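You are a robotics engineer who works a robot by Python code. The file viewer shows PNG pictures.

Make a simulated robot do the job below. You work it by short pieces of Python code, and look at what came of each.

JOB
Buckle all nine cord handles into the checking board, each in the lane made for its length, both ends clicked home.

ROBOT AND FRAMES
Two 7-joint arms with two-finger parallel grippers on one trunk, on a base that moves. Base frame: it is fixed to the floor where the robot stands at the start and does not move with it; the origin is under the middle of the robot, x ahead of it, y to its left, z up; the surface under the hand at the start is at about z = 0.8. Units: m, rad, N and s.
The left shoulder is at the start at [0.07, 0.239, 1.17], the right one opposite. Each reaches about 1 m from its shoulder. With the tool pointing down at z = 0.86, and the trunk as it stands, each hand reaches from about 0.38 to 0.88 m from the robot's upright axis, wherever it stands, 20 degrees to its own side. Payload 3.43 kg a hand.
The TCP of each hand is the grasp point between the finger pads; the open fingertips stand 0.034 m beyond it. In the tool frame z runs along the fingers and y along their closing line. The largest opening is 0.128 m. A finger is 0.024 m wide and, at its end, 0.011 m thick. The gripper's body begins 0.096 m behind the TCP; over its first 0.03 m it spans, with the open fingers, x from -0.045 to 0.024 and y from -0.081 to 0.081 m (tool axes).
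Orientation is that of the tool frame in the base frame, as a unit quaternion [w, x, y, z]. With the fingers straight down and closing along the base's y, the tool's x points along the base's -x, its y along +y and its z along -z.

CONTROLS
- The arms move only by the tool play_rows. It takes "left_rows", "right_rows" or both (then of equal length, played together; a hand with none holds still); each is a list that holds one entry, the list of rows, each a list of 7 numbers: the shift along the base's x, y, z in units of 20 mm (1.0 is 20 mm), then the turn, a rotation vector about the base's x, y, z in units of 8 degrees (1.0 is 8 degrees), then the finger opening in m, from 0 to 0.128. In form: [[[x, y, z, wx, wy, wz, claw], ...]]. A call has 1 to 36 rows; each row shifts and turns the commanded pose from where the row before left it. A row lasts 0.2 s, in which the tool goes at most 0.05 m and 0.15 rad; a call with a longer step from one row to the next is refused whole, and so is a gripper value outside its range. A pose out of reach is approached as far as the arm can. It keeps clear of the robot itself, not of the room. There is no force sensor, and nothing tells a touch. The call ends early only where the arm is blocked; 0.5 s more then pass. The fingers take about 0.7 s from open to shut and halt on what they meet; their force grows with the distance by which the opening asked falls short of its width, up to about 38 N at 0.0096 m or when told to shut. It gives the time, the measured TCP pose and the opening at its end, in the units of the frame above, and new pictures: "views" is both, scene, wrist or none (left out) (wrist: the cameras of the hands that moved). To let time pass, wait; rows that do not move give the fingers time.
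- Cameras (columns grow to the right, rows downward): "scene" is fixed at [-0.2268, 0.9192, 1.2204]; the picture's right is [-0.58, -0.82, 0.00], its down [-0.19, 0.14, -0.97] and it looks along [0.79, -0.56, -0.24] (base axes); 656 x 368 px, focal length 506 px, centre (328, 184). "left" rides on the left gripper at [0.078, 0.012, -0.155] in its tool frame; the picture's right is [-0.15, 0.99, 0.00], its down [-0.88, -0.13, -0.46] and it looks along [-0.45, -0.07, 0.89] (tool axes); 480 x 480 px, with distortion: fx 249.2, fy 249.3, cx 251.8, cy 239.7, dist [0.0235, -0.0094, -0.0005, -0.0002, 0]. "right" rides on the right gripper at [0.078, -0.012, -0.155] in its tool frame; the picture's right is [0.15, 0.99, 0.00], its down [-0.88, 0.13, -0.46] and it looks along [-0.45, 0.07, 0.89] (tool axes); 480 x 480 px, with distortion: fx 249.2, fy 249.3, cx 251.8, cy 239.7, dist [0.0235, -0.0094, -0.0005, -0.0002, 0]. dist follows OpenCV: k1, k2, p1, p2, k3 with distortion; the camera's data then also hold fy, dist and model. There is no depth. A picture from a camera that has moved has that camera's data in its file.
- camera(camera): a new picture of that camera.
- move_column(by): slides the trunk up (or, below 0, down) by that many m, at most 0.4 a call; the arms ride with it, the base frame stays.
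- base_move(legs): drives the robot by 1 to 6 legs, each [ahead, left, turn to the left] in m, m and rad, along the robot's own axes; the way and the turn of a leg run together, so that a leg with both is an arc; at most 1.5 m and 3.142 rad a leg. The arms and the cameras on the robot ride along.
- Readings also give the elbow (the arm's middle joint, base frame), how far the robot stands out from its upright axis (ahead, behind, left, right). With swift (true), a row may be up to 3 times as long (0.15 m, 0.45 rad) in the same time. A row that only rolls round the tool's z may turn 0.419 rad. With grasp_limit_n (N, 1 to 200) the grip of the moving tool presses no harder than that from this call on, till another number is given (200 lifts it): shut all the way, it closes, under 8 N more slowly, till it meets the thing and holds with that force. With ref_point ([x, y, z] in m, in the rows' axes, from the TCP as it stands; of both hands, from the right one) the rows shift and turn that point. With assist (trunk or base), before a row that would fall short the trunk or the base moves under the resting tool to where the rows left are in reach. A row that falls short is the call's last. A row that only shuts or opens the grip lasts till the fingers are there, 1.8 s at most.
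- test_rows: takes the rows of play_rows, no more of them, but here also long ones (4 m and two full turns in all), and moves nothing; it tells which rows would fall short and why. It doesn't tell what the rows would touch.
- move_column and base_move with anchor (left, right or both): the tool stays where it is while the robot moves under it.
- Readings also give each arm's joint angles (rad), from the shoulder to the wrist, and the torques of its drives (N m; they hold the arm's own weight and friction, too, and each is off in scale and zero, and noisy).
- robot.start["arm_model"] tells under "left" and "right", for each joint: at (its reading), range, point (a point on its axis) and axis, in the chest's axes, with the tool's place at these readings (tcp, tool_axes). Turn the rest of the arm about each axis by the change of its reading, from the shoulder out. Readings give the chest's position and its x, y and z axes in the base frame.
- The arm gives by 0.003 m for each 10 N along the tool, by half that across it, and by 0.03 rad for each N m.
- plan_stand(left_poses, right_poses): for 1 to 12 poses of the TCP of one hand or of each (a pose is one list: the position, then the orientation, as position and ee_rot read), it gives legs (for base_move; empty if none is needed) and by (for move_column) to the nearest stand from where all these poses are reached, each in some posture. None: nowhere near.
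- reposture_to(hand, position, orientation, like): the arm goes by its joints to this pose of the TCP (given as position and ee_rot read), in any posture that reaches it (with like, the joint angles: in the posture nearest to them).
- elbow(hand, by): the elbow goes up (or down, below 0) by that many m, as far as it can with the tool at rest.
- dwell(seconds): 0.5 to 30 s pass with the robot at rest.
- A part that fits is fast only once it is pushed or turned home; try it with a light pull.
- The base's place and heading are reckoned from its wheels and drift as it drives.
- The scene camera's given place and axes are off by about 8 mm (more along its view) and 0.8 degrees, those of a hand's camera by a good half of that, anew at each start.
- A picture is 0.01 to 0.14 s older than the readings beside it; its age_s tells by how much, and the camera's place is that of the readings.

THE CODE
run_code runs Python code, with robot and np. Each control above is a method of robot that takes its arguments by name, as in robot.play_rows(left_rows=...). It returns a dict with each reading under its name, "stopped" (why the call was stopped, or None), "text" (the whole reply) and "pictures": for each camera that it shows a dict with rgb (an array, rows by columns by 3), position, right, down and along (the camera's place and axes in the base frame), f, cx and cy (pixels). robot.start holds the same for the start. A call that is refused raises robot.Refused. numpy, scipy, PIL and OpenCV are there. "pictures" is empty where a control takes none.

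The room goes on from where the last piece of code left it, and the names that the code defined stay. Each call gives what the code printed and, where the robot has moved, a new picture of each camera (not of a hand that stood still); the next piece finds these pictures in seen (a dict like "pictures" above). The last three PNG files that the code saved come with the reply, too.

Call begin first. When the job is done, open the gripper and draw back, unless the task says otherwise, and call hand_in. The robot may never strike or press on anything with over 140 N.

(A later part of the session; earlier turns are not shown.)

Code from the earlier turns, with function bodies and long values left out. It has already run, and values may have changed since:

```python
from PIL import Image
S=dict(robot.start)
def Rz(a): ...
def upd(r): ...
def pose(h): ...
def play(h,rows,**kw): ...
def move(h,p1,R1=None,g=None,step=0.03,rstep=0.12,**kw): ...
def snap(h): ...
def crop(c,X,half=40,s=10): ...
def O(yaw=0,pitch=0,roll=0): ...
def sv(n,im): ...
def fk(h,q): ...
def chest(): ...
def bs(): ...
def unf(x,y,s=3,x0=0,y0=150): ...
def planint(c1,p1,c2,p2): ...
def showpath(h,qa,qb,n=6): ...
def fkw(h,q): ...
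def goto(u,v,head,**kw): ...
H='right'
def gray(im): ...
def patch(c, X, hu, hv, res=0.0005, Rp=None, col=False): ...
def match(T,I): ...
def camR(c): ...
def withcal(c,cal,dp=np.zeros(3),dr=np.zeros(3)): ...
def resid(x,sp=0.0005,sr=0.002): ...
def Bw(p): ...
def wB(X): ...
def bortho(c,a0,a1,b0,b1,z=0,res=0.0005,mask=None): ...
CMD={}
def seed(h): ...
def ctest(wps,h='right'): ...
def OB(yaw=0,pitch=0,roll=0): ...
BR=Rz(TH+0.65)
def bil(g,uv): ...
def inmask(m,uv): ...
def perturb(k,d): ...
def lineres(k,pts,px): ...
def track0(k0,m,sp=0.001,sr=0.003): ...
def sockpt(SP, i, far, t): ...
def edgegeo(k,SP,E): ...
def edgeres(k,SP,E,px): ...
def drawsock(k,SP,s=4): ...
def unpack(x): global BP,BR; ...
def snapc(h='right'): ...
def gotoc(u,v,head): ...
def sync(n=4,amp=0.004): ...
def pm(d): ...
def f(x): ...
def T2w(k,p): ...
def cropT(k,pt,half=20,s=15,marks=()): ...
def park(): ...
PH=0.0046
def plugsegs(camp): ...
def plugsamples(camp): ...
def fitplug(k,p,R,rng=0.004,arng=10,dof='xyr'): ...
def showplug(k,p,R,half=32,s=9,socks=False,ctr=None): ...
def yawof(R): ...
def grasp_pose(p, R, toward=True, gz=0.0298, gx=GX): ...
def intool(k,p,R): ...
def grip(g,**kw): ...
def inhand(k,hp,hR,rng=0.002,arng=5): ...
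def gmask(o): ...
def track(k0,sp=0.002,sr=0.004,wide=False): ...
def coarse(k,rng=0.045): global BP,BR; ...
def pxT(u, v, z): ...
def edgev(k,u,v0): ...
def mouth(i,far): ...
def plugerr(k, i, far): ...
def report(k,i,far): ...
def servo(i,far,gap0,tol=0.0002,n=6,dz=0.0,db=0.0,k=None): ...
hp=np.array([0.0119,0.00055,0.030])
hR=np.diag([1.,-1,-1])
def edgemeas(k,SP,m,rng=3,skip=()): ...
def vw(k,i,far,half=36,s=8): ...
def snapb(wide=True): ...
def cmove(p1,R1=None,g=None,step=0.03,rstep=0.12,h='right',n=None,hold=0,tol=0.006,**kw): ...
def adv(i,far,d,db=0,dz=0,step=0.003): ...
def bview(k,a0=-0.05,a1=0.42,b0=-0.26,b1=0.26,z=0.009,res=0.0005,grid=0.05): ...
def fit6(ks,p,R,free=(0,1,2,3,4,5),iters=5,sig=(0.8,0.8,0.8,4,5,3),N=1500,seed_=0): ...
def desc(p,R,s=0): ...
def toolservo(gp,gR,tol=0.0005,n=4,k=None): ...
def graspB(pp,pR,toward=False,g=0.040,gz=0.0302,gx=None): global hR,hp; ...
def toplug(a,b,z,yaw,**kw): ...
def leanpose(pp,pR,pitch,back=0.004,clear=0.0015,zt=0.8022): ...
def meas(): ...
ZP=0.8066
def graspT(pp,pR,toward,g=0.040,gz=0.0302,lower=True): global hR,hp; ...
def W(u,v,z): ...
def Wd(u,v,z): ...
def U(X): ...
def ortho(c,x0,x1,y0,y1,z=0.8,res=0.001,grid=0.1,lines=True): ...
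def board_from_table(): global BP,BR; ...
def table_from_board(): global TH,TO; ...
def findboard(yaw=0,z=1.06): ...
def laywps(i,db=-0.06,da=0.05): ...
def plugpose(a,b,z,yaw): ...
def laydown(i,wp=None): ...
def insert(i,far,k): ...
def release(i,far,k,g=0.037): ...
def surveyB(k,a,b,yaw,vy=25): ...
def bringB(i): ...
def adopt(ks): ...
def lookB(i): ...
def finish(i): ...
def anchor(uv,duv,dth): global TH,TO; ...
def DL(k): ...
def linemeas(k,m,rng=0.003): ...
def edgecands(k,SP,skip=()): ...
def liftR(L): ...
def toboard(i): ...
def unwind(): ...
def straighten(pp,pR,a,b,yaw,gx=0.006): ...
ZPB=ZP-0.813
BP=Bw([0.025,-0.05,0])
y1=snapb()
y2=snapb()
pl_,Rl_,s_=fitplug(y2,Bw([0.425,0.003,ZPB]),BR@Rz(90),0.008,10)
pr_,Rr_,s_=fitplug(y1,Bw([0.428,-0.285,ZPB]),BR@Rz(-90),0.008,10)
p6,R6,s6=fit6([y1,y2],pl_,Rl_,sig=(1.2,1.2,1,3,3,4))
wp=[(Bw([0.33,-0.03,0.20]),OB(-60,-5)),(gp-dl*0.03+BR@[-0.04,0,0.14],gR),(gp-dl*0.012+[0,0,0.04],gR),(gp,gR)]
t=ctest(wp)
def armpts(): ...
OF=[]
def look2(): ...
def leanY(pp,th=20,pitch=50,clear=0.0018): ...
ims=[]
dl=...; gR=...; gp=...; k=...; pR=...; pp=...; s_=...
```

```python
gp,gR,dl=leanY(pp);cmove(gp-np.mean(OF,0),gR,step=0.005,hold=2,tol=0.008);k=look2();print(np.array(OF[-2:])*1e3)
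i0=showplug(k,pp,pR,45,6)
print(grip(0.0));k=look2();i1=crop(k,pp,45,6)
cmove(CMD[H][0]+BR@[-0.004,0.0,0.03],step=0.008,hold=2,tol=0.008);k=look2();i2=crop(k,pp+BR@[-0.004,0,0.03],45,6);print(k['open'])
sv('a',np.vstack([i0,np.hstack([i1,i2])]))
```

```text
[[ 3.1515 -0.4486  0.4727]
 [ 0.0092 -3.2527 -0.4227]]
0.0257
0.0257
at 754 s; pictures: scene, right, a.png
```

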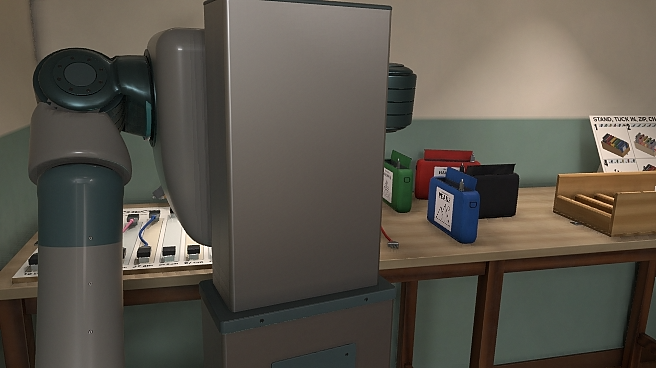

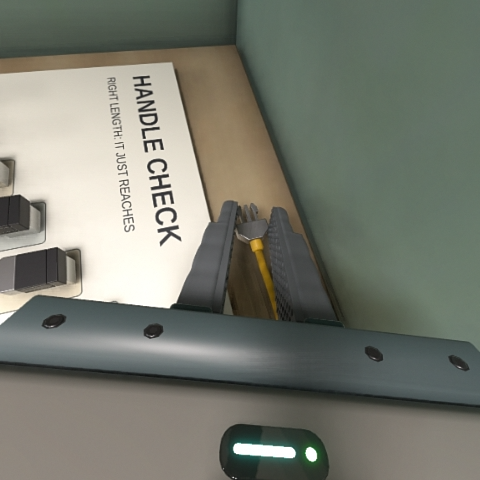

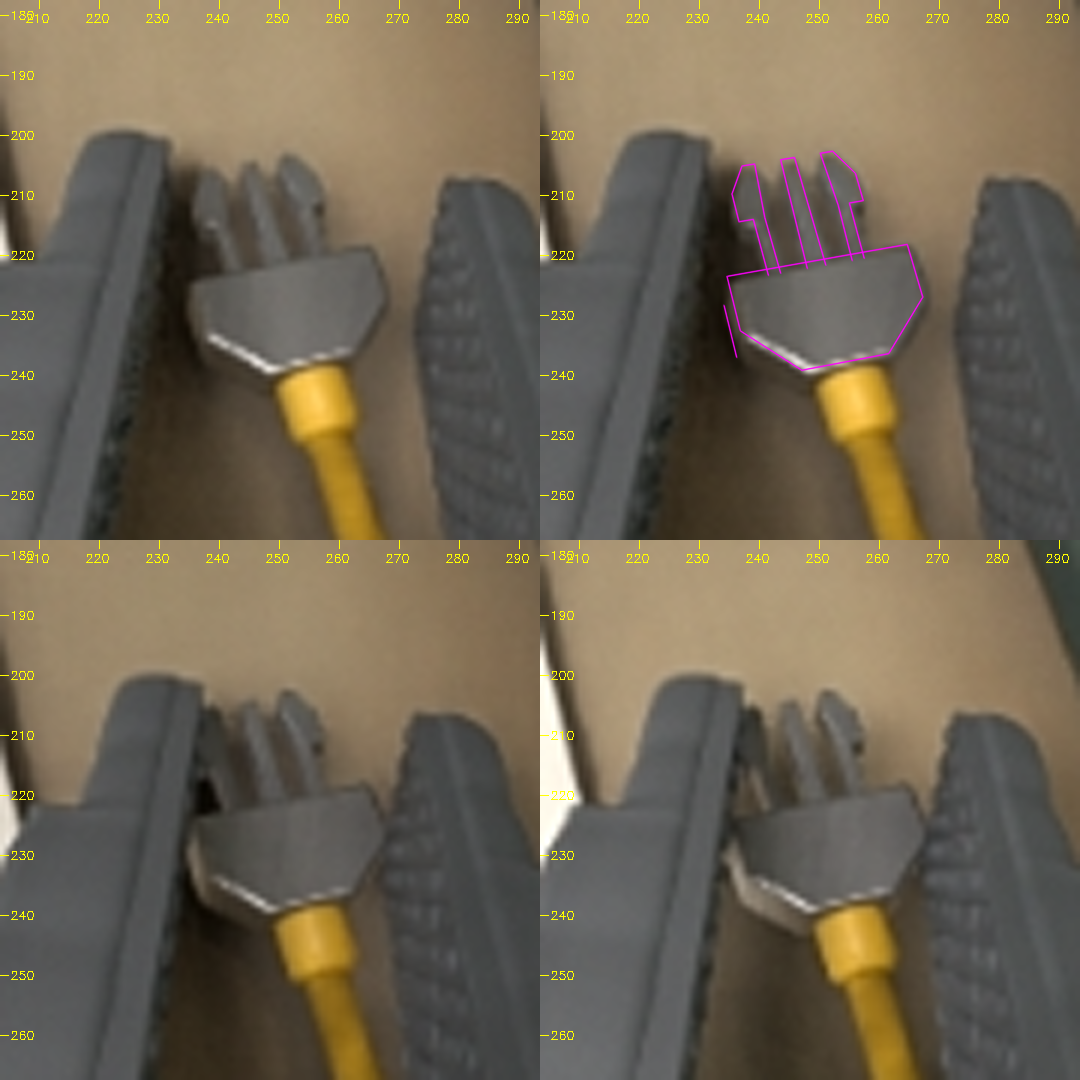

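```python
P0=CMD[H][0]-BR@[-0.004,0,0.03];Rg=CMD[H][1].copy();rel=P0-(pp-np.mean(OF,0))
def at(a,b,dz,dy):
    X=Bw([a,b,0]);X[2]=(pp-np.mean(OF,0))[2]+dz
    return X+Rz(dy)@rel,Rz(dy)@Rg
wp=[at(0.39,0.02,0.03,5),at(0.35,0.035,0.028,12),at(0.35,0.035,0.0118,12)]
t=ctest(wp);print(t)
for j,w in enumerate(wp):cmove(*w,step=0.008 if j<2 else 0.004,hold=1,tol=0.008)
armpts();grip(0.04);cmove(CMD[H][0]+[0,0,0.05],step=0.012,tol=0.008)
gp,gR=grasp_pose(Bw([0.35,0.035,PH]),BR@Rz(101),True)
print(ctest([(gp+[0,0,0.10],gR),(gp,gR)]))
cmove(gp+[0,0,0.10],gR,g=0.06,hold=2,tol=0.008);k=snapb();print(k['info']);armpts()
sv('b',bview(k,0.25,0.50,-0.25,0.15,z=0.009,res=0.0005,grid=0.02))
```

```text
every row is in reach
elbow [0.7266 0.4388 1.1425] wrist [0.8331 0.7287 1.0046] [1.536, 0.307, -1.986, 1.422, -1.253, 0.29, -0.342]
every row is in reach
lag [2.2 1.7 2. ] [-4.1 -0.4  0.4] | 197/27 med 0.07/0.08 sd [0.2  0.21 0.29]
elbow [0.6786 0.6387 1.2411] wrist [0.8615 0.9183 1.1886] [1.782, -0.175, -2.053, 0.798, -1.054, 1.368, -0.698]
at 763 s; pictures: scene, right, b.png
```

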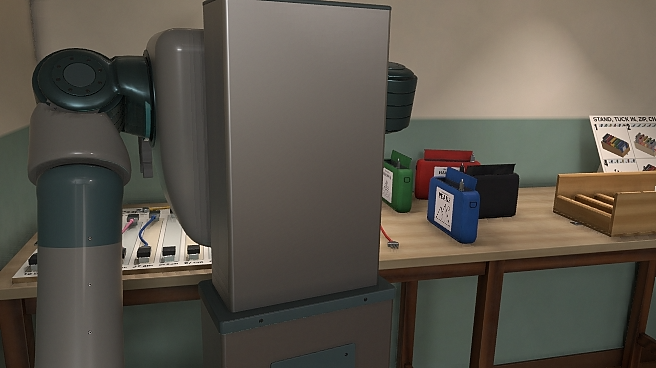

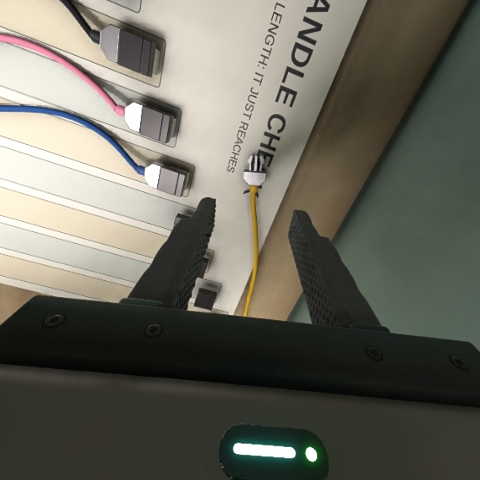

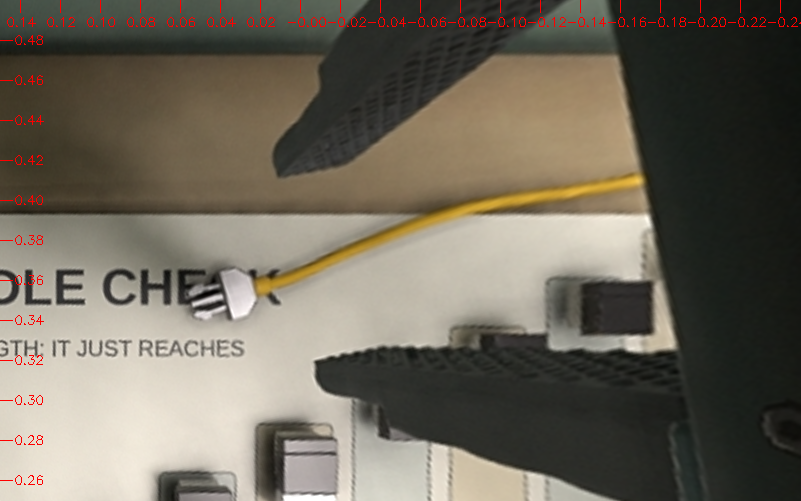

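```python
adopt([k]);k=snapb()
pp,pR,s_=fitplug(k,Bw([0.352,0.044,PH]),BR@Rz(105),0.005,10);desc(pp,pR,s_)
k=graspB(pp,pR,toward=True);hp[1]=0.00045
```

```text
board [0.5114 0.8906 0.8123] 0.7824997660497957
plug [352.2  37.9   4.6] yaw 104.5 pitch(nose down) 0.0 roll 0.0 score 2.18
plug [352.9  37.8   4.6] yaw 106.3 pitch(nose down) 0.0 roll 0.0 score 1.46
tool err [1.4  1.88 1.07] [0.2  0.05 0.31] lag [-0.1  1.2 -0.1] [-2.5 -3.   2.6] | 93/30 med 0.07/0.08 sd [0.1  0.19 0.31]
tool err [ 0.08 -0.31 -0.29] [ 0.17 -0.01  0.25] lag [-0.2  1.5  0.2] [-4.8 -3.5 -0.6] | 86/30 med 0.09/0.09 sd [0.1  0.19 0.3 ]
opening 0.0248
plug [353.2  38.    4.6] yaw 103.8 pitch(nose down) 0.0 roll 0.0 score 1.42
in hand [13.103   0.5987 30.708 ] [0.0248 0.2588 2.8325] 0.0248
at 769 s; pictures: scene, right, a.png
```

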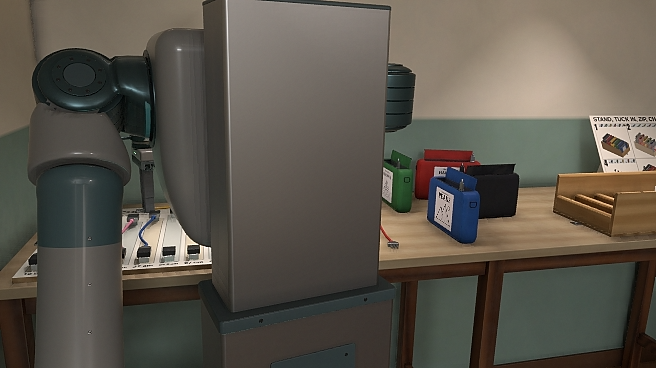

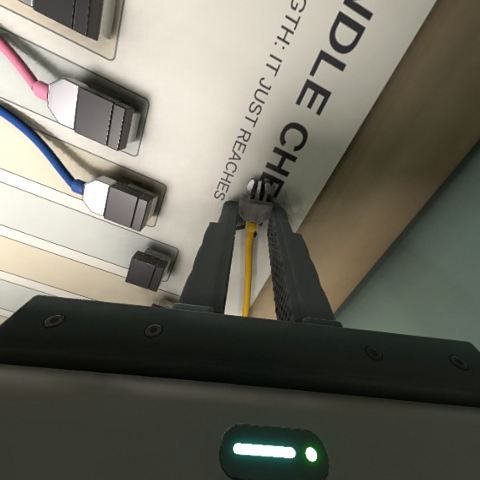

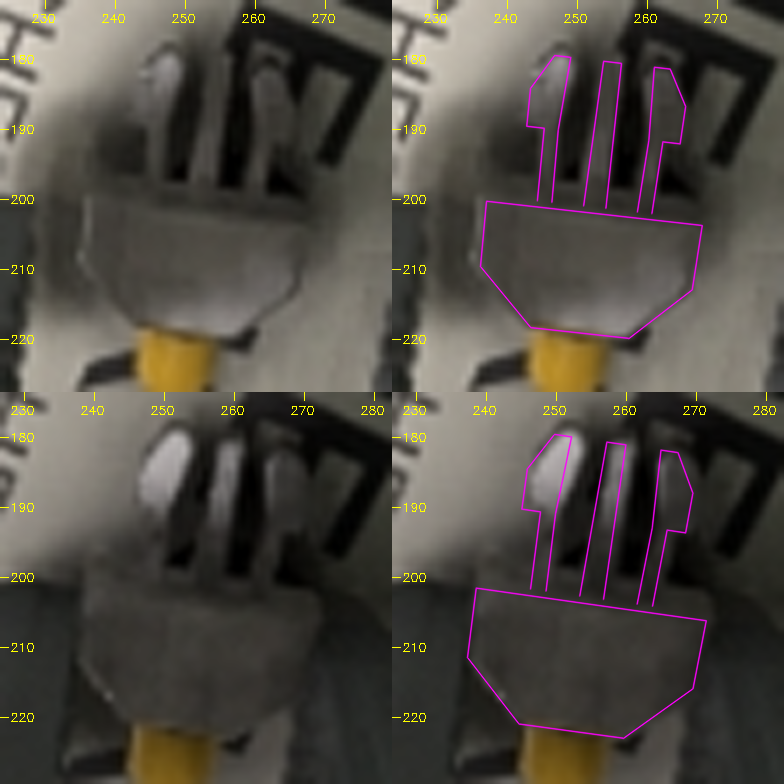

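```python
for w in((0.35,0.02,0.05,106),(0.35,-0.01,0.13,106),(0.355,-0.08,0.22,106),(0.355,-0.13,0.28,106),(0.32,-0.12,0.32,115),(0.22,-0.11,0.32,180)):
    toplug(*w,step=0.015,rstep=0.08,tol=0.008)
play(H,[[0,0,0,0,0,0,0]]*4);k=snapb();print(k['info']);adopt([k])
a,b,i1=inhand(k,hp,hR,0.002,6);print(a*1e3,yawof(b));sv('a',np.vstack([i1,showplug(k,T2w(k,hp),k['tR']@hR)]))
```

```text
lag [ 0.3 -2.5 -1.2] [ 0.3 -3.4  2.8] | 515/81 med 0.11/0.11 sd [0.55 0.33 0.24]
board [0.5113 0.8938 0.8136] 0.6231282420153939
[13.503   0.65   30.7062] 2.5000254796383032
at 784 s; pictures: scene, right, a.png
```

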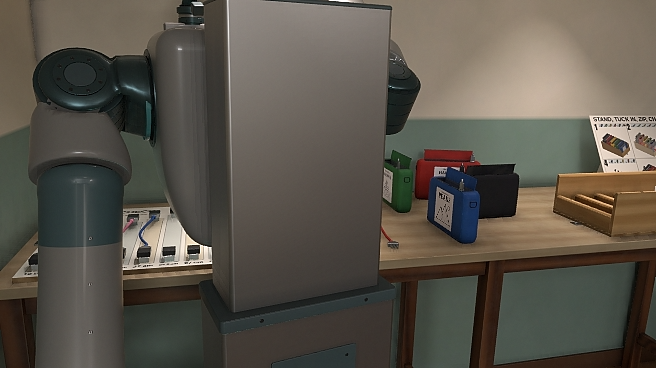

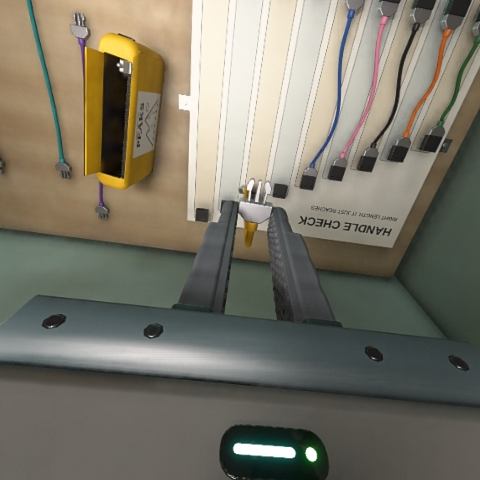

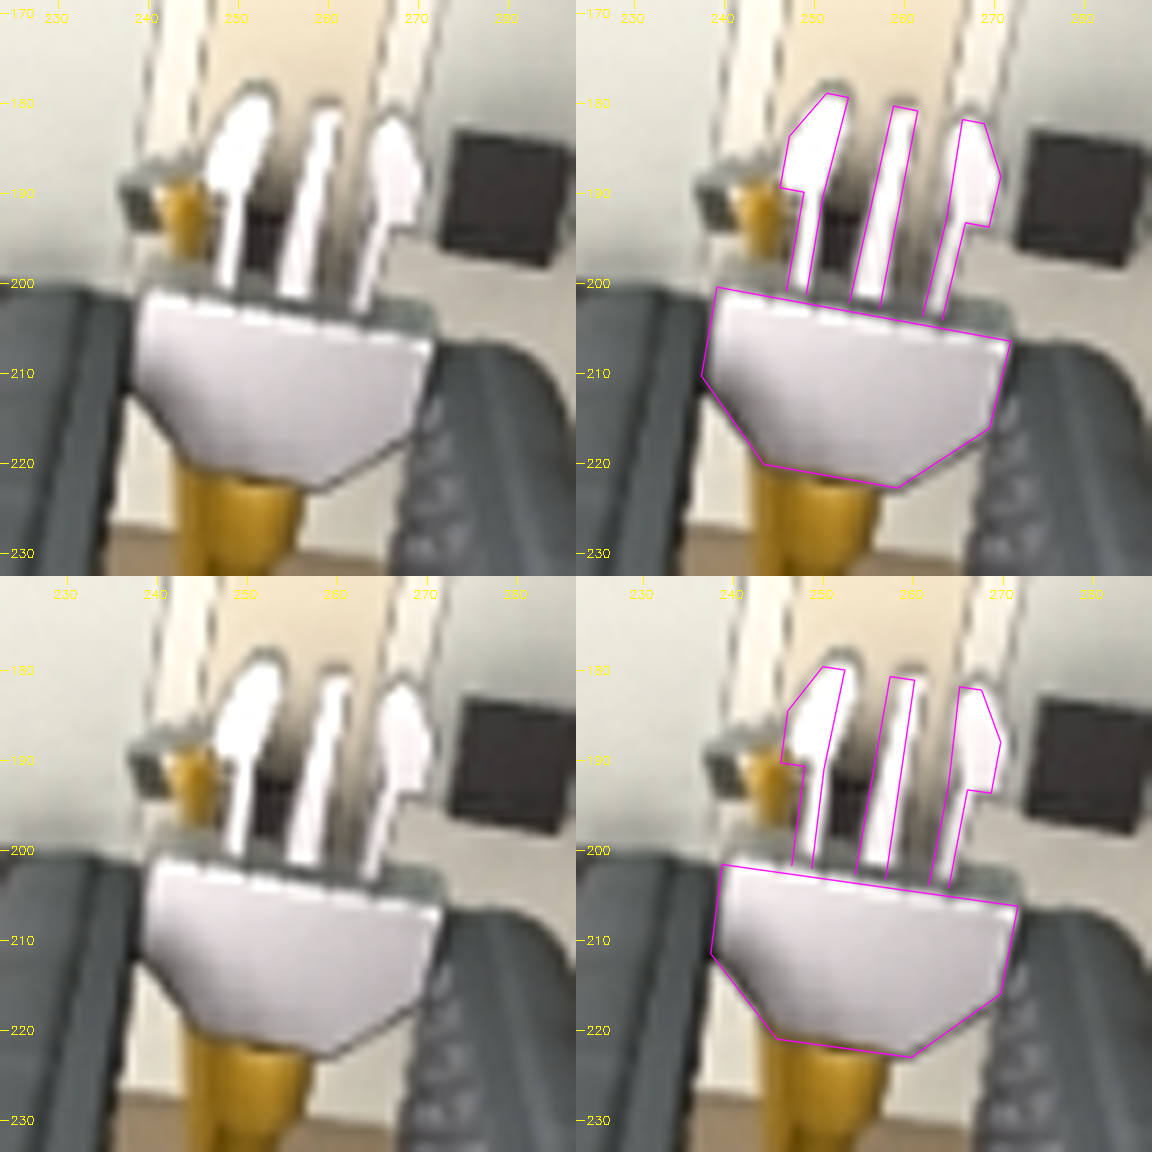

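```python
print(a,b)
hp,hR=a.copy(),b.copy()
print(bs(),S['right_joint angles'])
k=laydown(5)
```

```text
[0.0135 0.0007 0.0307] [[ 0.999   0.0436 -0.0045]
 [ 0.0436 -0.999  -0.    ]
 [-0.0045 -0.0002 -1.    ]]
base u,v,head [0.183  0.6714] 12.04507284126591 out [0.623, 0.299, 0.326, 0.391] elbows [-0.0335  0.9028  0.8077] [0.6708 0.4478 1.3803]
None [2.119, 0.262, -1.74, 1.546, -1.052, 1.569, -1.707]
every row is in reach
gap 20.16 tip db -1.58 dz 0.64  rot [-0.04 -0.15 -0.35] | lag [-0.9 -1.6  0.7] [-0.7 -2.6 -6.2] | 194/60 med 0.07/0.17 sd [0.08 0.05 0.04]
gap 20.01 tip db 0.15 dz -0.46  rot [-0.12 -0.12  0.12] | lag [-1.  -1.3  0.2] [-2.9 -4.7 -4. ] | 200/67 med 0.08/0.16 sd [0.07 0.05 0.04]
gap 19.97 tip db 0.22 dz -0.49  rot [-0.1  -0.12  0.13] | lag [-1.1 -1.  -0.2] [-4.7 -6.8 -1.8] | 202/65 med 0.08/0.18 sd [0.07 0.05 0.04]
gap 20.57 tip db 0.16 dz -0.10  rot [0.44 0.28 0.15] | lag [-0.3 -1.  -0.3] [ 3.  -1.9  0.9] | 198/65 med 0.08/0.20 sd [0.07 0.05 0.04]
[1.826, -0.044, -2.011, 2.035, -1.536, 1.051, -0.974]
at 802 s; pictures: scene, right, b.png, a.png
```

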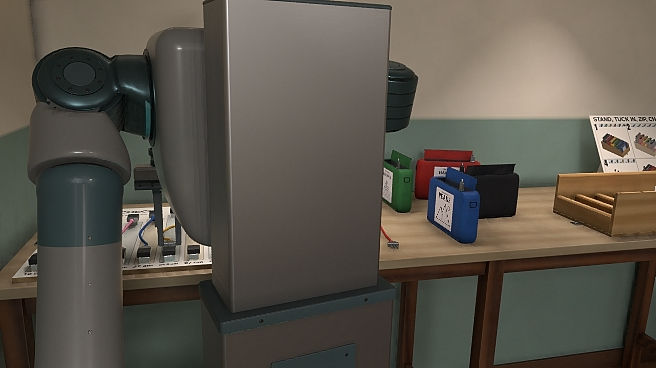

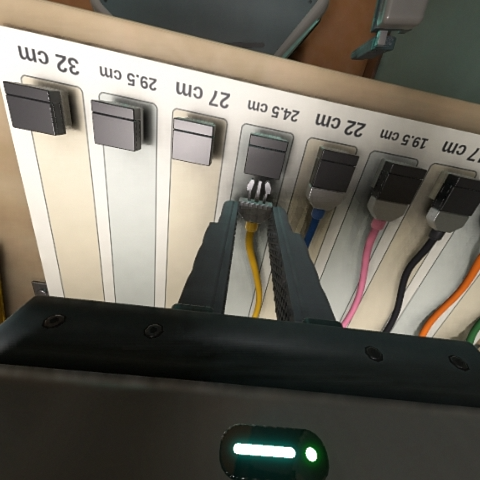

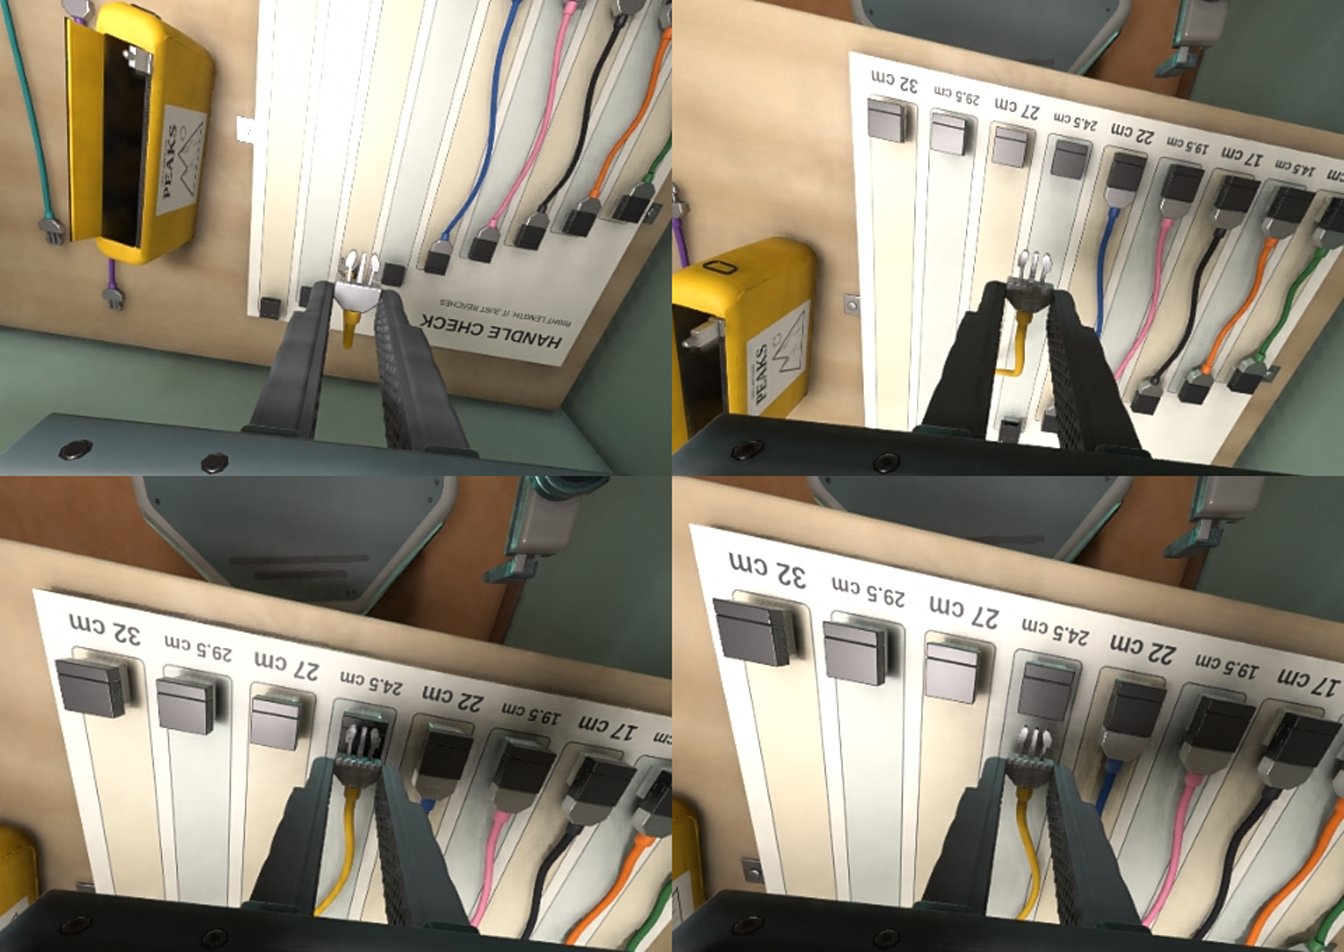

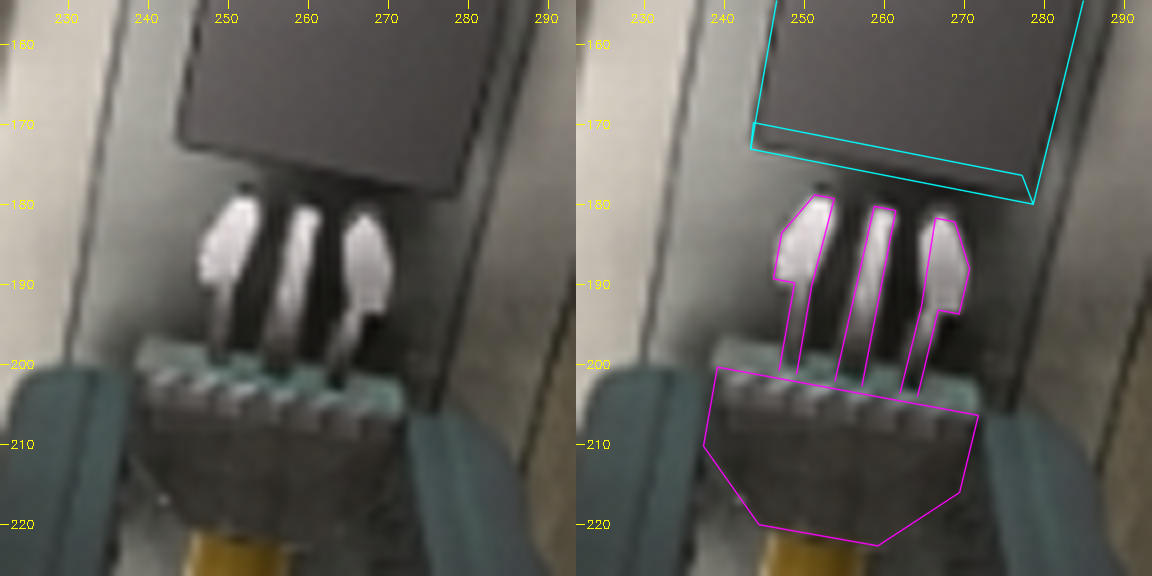

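```python
k,ok=insert(5,0,k)
if ok:
    release(5,0,k);k=lookB(5)
```

```text
gap 15.03 tip db 0.08 dz -0.44  rot [0.45 0.17 0.12] | lag [-0.9 -1.1 -0.6] [ 3.2 -3.8  0.2] | 186/65 med 0.08/0.15 sd [0.07 0.05 0.04]
   torq [25.05, 1.16, 9.0, -0.37, 0.25, -0.39, 0.0] 0.0248
gap 11.39 tip db -0.09 dz -0.98  rot [ 0.38 -0.19  0.08] | lag [ 0.2 -1.3 -1. ] [  2.  -10.1  -0.5] | 178/64 med 0.08/0.16 sd [0.07 0.05 0.04]
   torq [24.18, -0.53, 10.68, -0.51, 0.66, -0.81, 0.06] 0.0248
gap 6.34 tip db -0.24 dz -1.13  rot [ 0.34 -0.48  0.06] | lag [ 2.  -1.4 -1. ] [  1.3 -15.1  -0.8] | 169/63 med 0.09/0.20 sd [0.1  0.05 0.04]
   torq [21.81, -1.66, 11.98, 2.13, 1.55, -1.64, -0.02] 0.0248
gap 5.37 tip db -0.31 dz -1.13  rot [ 0.42 -0.79 -0.  ] | lag [ 5.9 -1.5 -0.8] [  2.7 -20.6  -1.9] | 170/43 med 0.08/0.15 sd [0.1  0.06 0.04]
   torq [19.26, -3.98, 12.48, 4.76, 2.59, -2.57, 0.0] 0.0248
gap 1.28 tip db -0.24 dz -1.30  rot [ 0.38 -0.77 -0.06] | lag [ 5.8 -1.5 -1. ] [  2.  -20.2  -2.9] | 163/53 med 0.08/0.15 sd [0.1  0.06 0.04]
   torq [18.05, -3.06, 11.29, 3.47, 2.24, -2.58, 0.03] 0.0248
gap 1.07 tip db -0.20 dz -1.44  rot [ 0.41 -1.07 -0.24] | lag [ 8.4 -1.5 -1. ] [  2.5 -25.5  -6. ] | 164/59 med 0.07/0.18 sd [0.09 0.06 0.05]
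   torq [17.63, -5.88, 12.8, 5.37, 2.99, -3.33, 0.04] 0.0248
gap 1.03 tip db -0.28 dz -1.20  rot [0.26 0.8  0.18] | lag [-4.9 -1.3 -1.7] [-0.2  7.2  1.3] | 158/46 med 0.08/0.16 sd [0.11 0.06 0.04]
   torq [27.26, 5.55, 9.9, -6.31, -1.7, 1.24, -0.03] 0.0248
pull test True gap change -0.04123076314531209 lag -4.53480290589941
lag [-0.3 -1.1  0.7] [-1.8 -0.8 -3.1] | 312/79 med 0.07/0.09 sd [0.16 0.1  0.08]
at 814 s; pictures: scene, right, a.png, b.png
```

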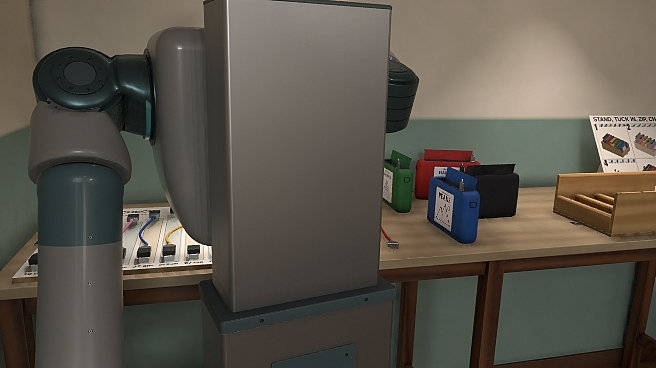

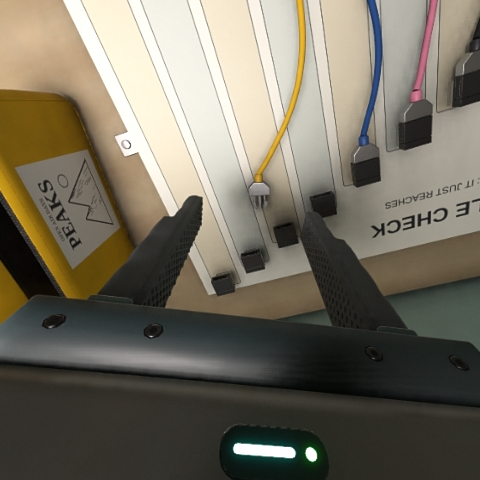

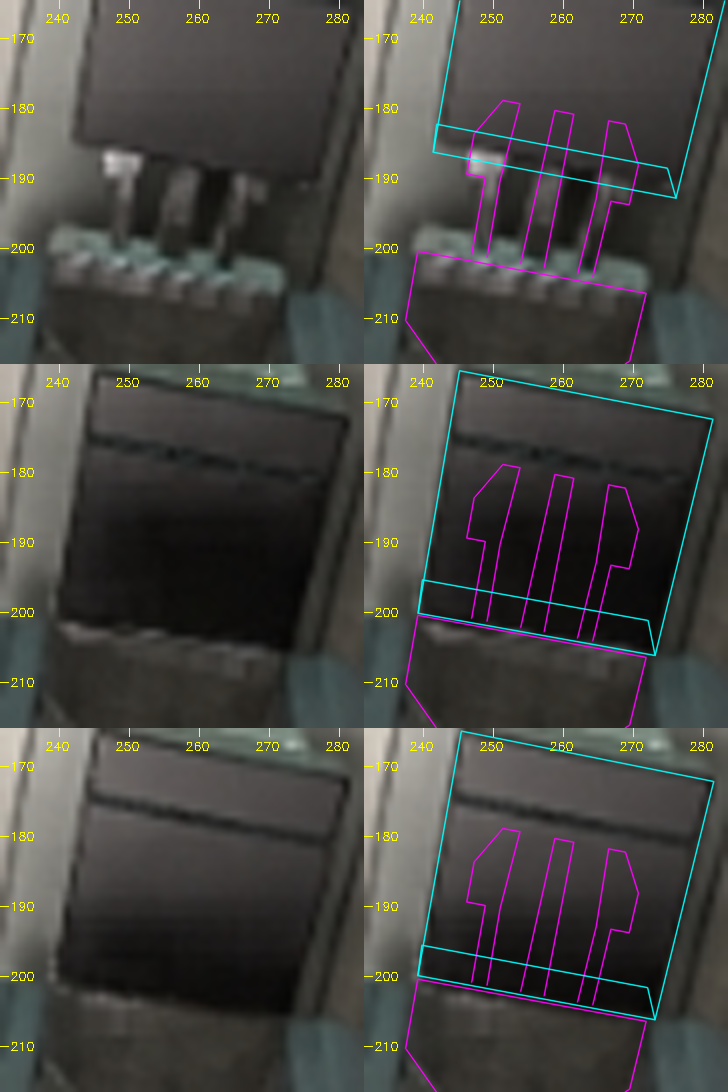

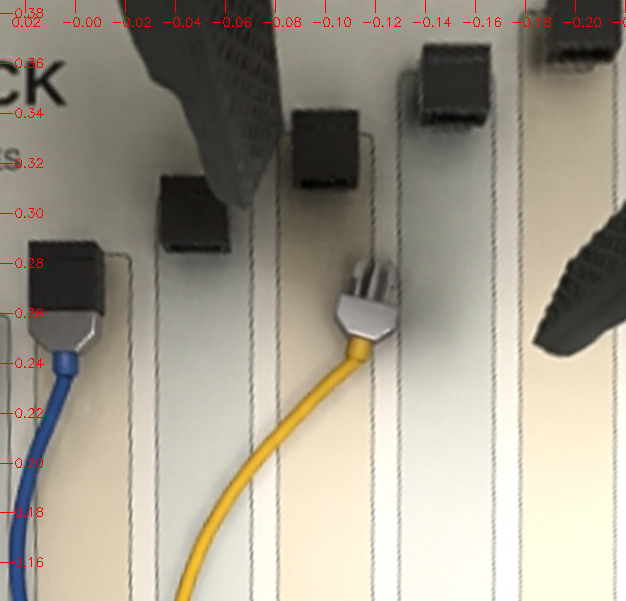

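```python
pp,pR,flat=surveyB(k,0.2645,-0.118,-12);print(flat,wB(pp),yawof(BR.T@pR))
```

```text
board [0.5113 0.8941 0.8129] 0.8021235273915401
plug [ 265.  -117.8    4.6] yaw -12.7 pitch(nose down) 0.0 roll 0.0 score 1.73
plug [ 265.  -117.7    5. ] yaw -12.3 pitch(nose down) 0.1 roll 2.1 score 1.57
board [0.5116 0.8948 0.8143] 0.6653466223609144
True [ 0.2663 -0.1232  0.0046] -10.689966138955562
at 819 s; pictures: scene, right, c.png
```

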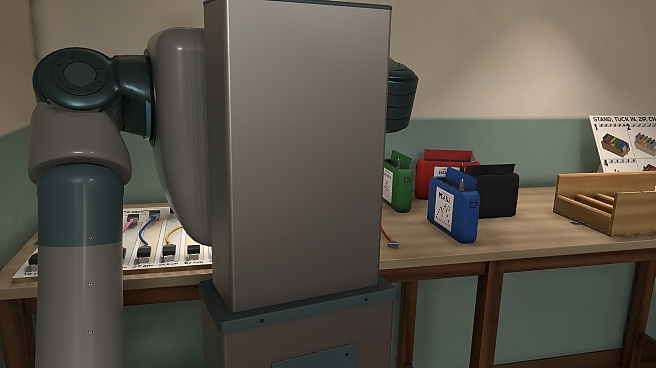

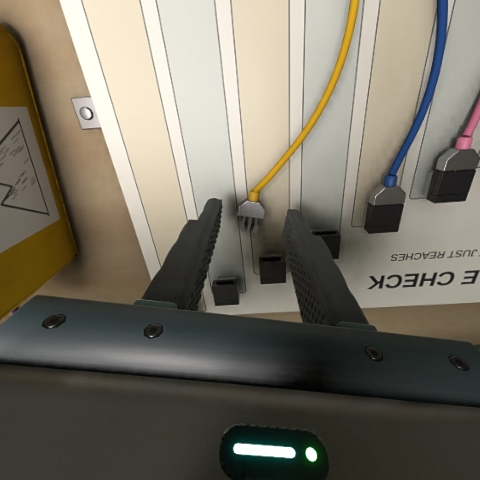

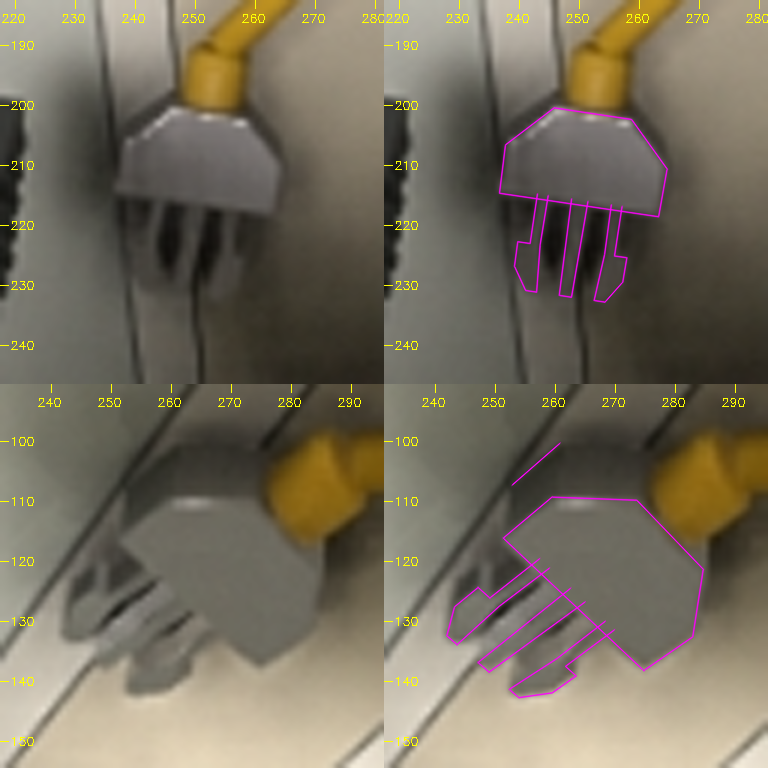

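```python
k=snapb();print(k['info'])
pp,pR,s_=fitplug(k,Bw([0.265,-0.1177,PH]),BR@Rz(-12.3),0.002,4);desc(pp,pR,s_)
sv('c',showplug(k,pp,pR,32,8))
```

```text
lag [-0. -0.  0.] [ 0.9 -1.8  0. ] | 231/50 med 0.10/0.10 sd [0.15 0.07 0.07]
plug [ 265.  -117.9    4.6] yaw -11.9 pitch(nose down) 0.0 roll 0.0 score 1.63
at 819 s; pictures: c.png
```

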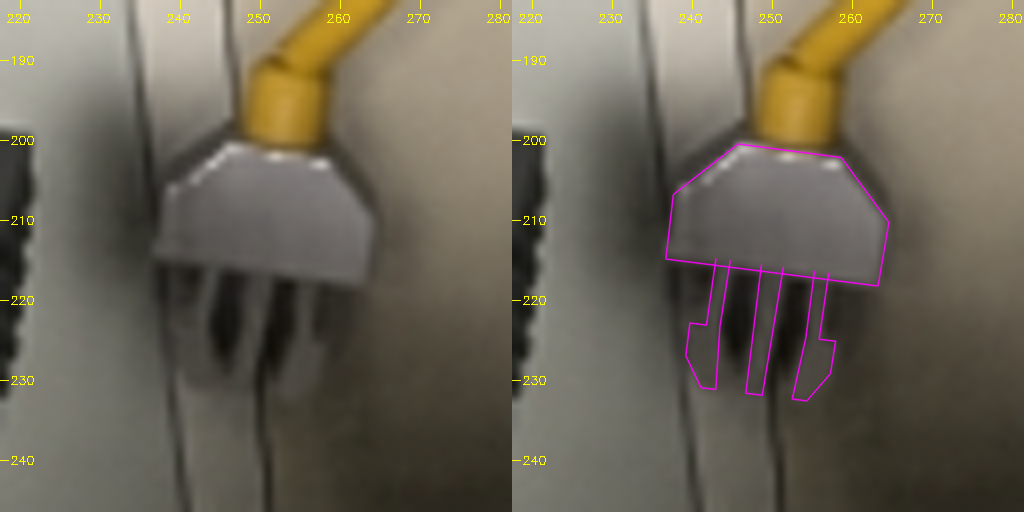

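```python
k=graspB(pp,pR);hp[1]=0.00045
Image.open('a.png').copy().save('c.png')
if 0.023<k['open']<0.0265:
    k=bringB(5)
```

```text
track err [-0.0001 -0.006  -0.0007] [-0.1111  0.0285 -0.0882] None time_s: 820.6
left_position: [0.5685, 0.8668, 0.484]
left_ee_rot: [0.03, -0.65, 0.759, 0.027]
left_opening: 0.1281
left_joint angles: [-0.653, 0.073, 0.024, 2.056, -0.007, -1.4, 1.536]
left_joint torques: [-6.52, 0.24, 0.24, 5.2, -0.06, -0.17, -0.29]
left_elbow: [0.2387, 0.88, 0.8088]
right_position: [0.9666, 0.52, 0.8614]
right_ee_rot: [0.0, 0.249, 0.968, -0.001]
right_opening: 0.0404
right_joint angles: [1.806, 0.211, -2.101, 1.653, -1.358, 1.084, -1.407]
right_joint torques: [28.28, -0.46, 9.3, -3.15, -0.1, -0.25, 0.03]
right_elbow: [0.8348, 0.2463, 1.2507]
right joints allow a turn about the tool's z of: [4.538, -1.571]
trunk travel left (down, up): [-0.648, 0.292]
robot x, y, heading: [0.3785, 0.595, -0.095]
stands out: [0.642, 0.299, 0.326, 0.378]
chest position: [0.3804, 0.5942, 1.1669]
chest axes: [[0.9955, -0.0948, -0.0023], [0.0948, 0.9955, -0.0004], [0.0024, 0.0002, 1.0]]
Traceback (most recent call last):
  File "code94", line 1, in <module>
    k=graspB(pp,pR);hp[1]=0.00045
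  File "code48", line 13, in graspB
    cmove(gp+[0,0,0.04],gR,g=g,hold=1);cmove(gp+[0,0,0.013],gR,hold=2);k=snapb()
                                       ~~~~~^^^^^^^^^^^^^^^^^^^^^^^^^^
  File "code44", line 14, in cmove
    raise RuntimeError('move fell short (CMD not reseeded)')
RuntimeError: move fell short (CMD not reseeded)
at 821 s; pictures: scene, right
```

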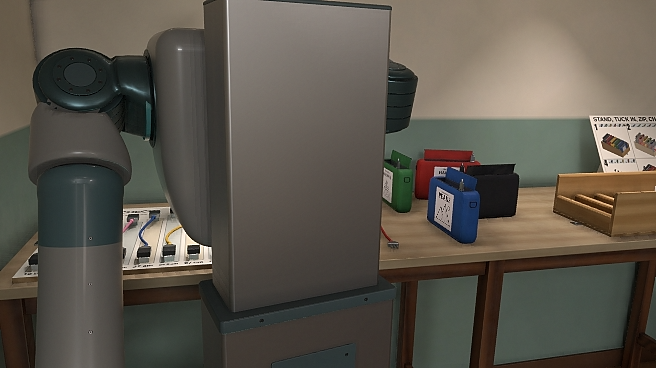

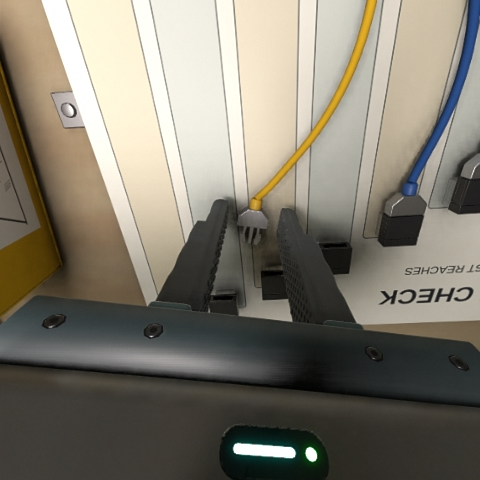

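```python
print(CMD[H][0],pose(H)[0])
for _ in range(2):
    k=snapc();print('read-cmd',(k['tp']-CMD[H][0])*1e3)
    k=snapb();print(k['info'],wB(k['tp']),wB(CMD[H][0]))
p2,R2,s_=fitplug(k,pp,pR,0.002,4);desc(p2,R2,s_);sv('c',showplug(k,p2,R2,32,8))
```

```text
[0.9667 0.526  0.8621] [0.9666 0.52   0.8614]
read-cmd [ 0.0658 -4.8055 -1.0231]
lag [ 1.6 -1.2  0.2] [-0.6  0.2 -2.5] | 215/38 med 0.10/0.09 sd [0.12 0.05 0.06] [ 0.2534 -0.1166  0.048 ] [ 0.2518 -0.1154  0.0478]
read-cmd [ 0.0658 -4.8055 -1.0231]
lag [ 1.6 -1.2  0.2] [-0.6  0.1 -2.5] | 215/38 med 0.10/0.08 sd [0.12 0.05 0.06] [ 0.2534 -0.1166  0.048 ] [ 0.2518 -0.1154  0.0478]
plug [ 265.1 -118.     4.6] yaw -11.6 pitch(nose down) 0.0 roll 0.0 score 1.65
at 821 s; pictures: c.png
```

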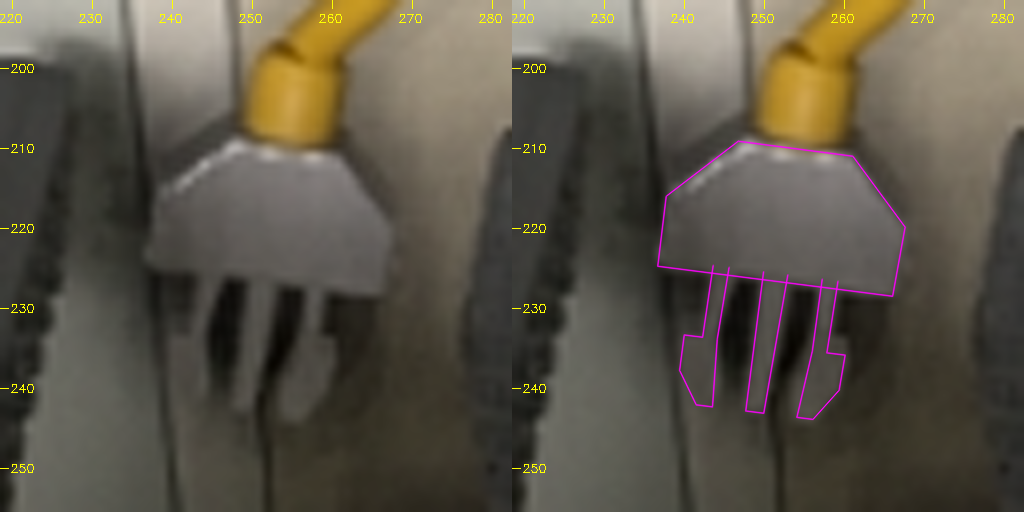

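```python
pb,Rb=wB(p2),BR.T@R2
cmove(CMD[H][0]+[0,0,0.015],hold=1,tol=0.012)
_t=cmove.__defaults__
cmove.__defaults__=_t[:-1]+(0.009,)
sync(2)
k=snapb();print(k['info']);adopt([k]);k=snapb();print(k['info'])
pp,pR,s_=fitplug(k,Bw(pb),BR@Rb,0.002,4);desc(pp,pR,s_);sv('c',showplug(k,pp,pR,32,8))
print((k['tp']-CMD[H][0])*1e3,(snapc()['tp']-CMD[H][0])*1e3)
```

```text
sync [ 0.0512 -5.383  -1.8795 -1.4971  0.0385 -2.1661] tcp-cam [-0.0262  0.4442  0.7925 -0.8823  0.9169  1.252 ]
lag [-0.1  3.8  1.4] [ 1.9  0.1 -0.1] | 226/42 med 0.09/0.12 sd [0.14 0.06 0.06]
board [0.5117 0.891  0.8129] 0.6737052468711653
lag [-0. -0.  0.] [ 2. -0.  0.] | 225/42 med 0.09/0.11 sd [0.14 0.06 0.07]
plug [ 265.  -117.9    4.6] yaw -11.3 pitch(nose down) 0.0 roll 0.0 score 1.64
[-0.0094  0.0025  0.0077] [ 1.1154 -0.4675 -0.0138]
at 823 s; pictures: scene, right, c.png
```

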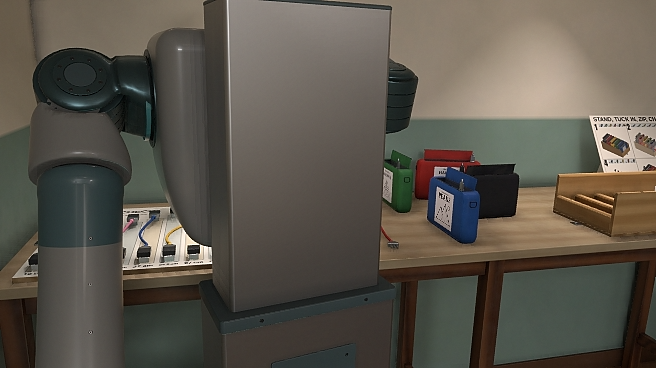

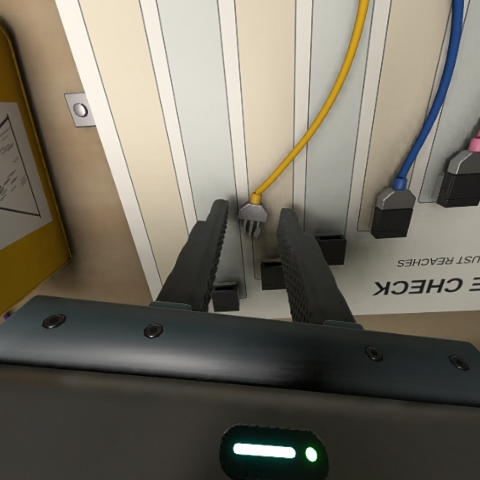

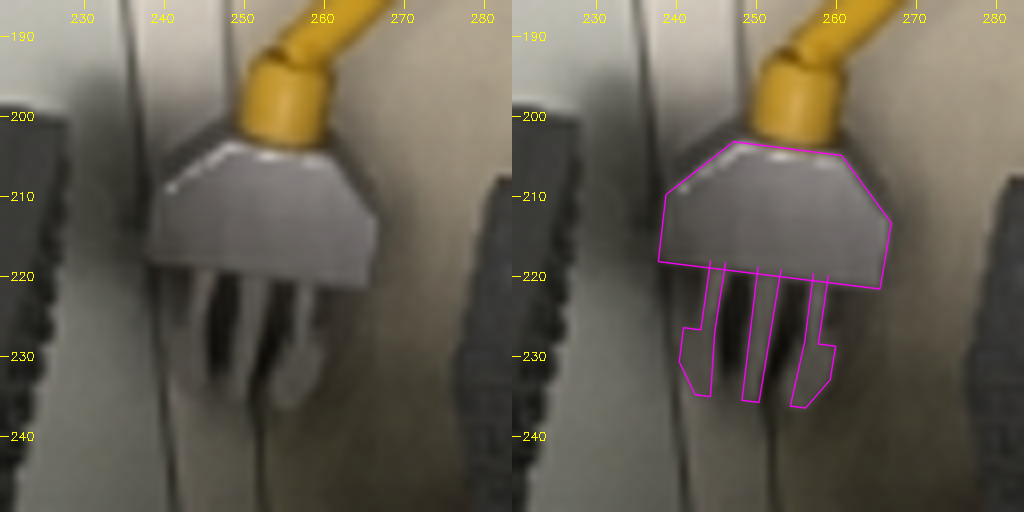

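```python
k=graspB(pp,pR);hp[1]=0.00045
Image.open('a.png').copy().save('c.png')
if 0.023<k['open']<0.0265:
    k=bringB(5)
```

```text
plug [ 265.3 -118.     4.6] yaw -11.6 pitch(nose down) 0.0 roll 0.0 score 1.60
tool err [0.37 0.53 0.2 ] [-0.37  0.11  0.09] lag [-1.5  0.7 -0.3] [ 5.8  1.2 -2.2] | 210/33 med 0.12/0.10 sd [0.14 0.04 0.05]
tool err [-0.5  -0.04  0.  ] [-0.12  0.01 -0.23] lag [-1.7  1.8 -0.4] [ 3.1 -2.5  1.3] | 205/33 med 0.11/0.09 sd [0.13 0.04 0.05]
opening 0.0248
plug [ 265.6 -117.7    4.6] yaw -12.3 pitch(nose down) 0.0 roll 0.0 score 1.57
in hand [-12.9872   0.4184  30.5399] [ 0.0391 -0.0712  0.9   ] 0.0248
every row is in reach
gap 25.27 tip db 1.95 dz 1.04  rot [ 0.17 -0.18  0.1 ] | lag [-2.4  1.8  0.9] [ 2.9 -3.1  1.7] | 277/34 med 0.11/0.08 sd [0.1  0.04 0.05]
gap 19.92 tip db 0.37 dz -0.41  rot [ 0.18 -0.04  0.17] | lag [-2.3  2.   0.4] [ 6.1 -3.7  4.6] | 268/36 med 0.10/0.10 sd [0.09 0.04 0.05]
gap 19.99 tip db -0.20 dz -0.51  rot [-0.36  0.11 -0.34] | lag [-2.2  2.2  0. ] [-0.2 -1.8 -1.3] | 267/36 med 0.10/0.06 sd [0.09 0.04 0.05]
gap 19.85 tip db -0.31 dz -0.43  rot [0.08 0.03 0.16] | lag [-2.1  1.8 -0.3] [ 1.2 -1.2  1.4] | 267/35 med 0.10/0.06 sd [0.09 0.04 0.05]
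[1.756, 0.082, -2.037, 1.501, -1.337, 1.141, -1.621]
at 835 s; pictures: scene, right, a.png, c.png, b.png
```

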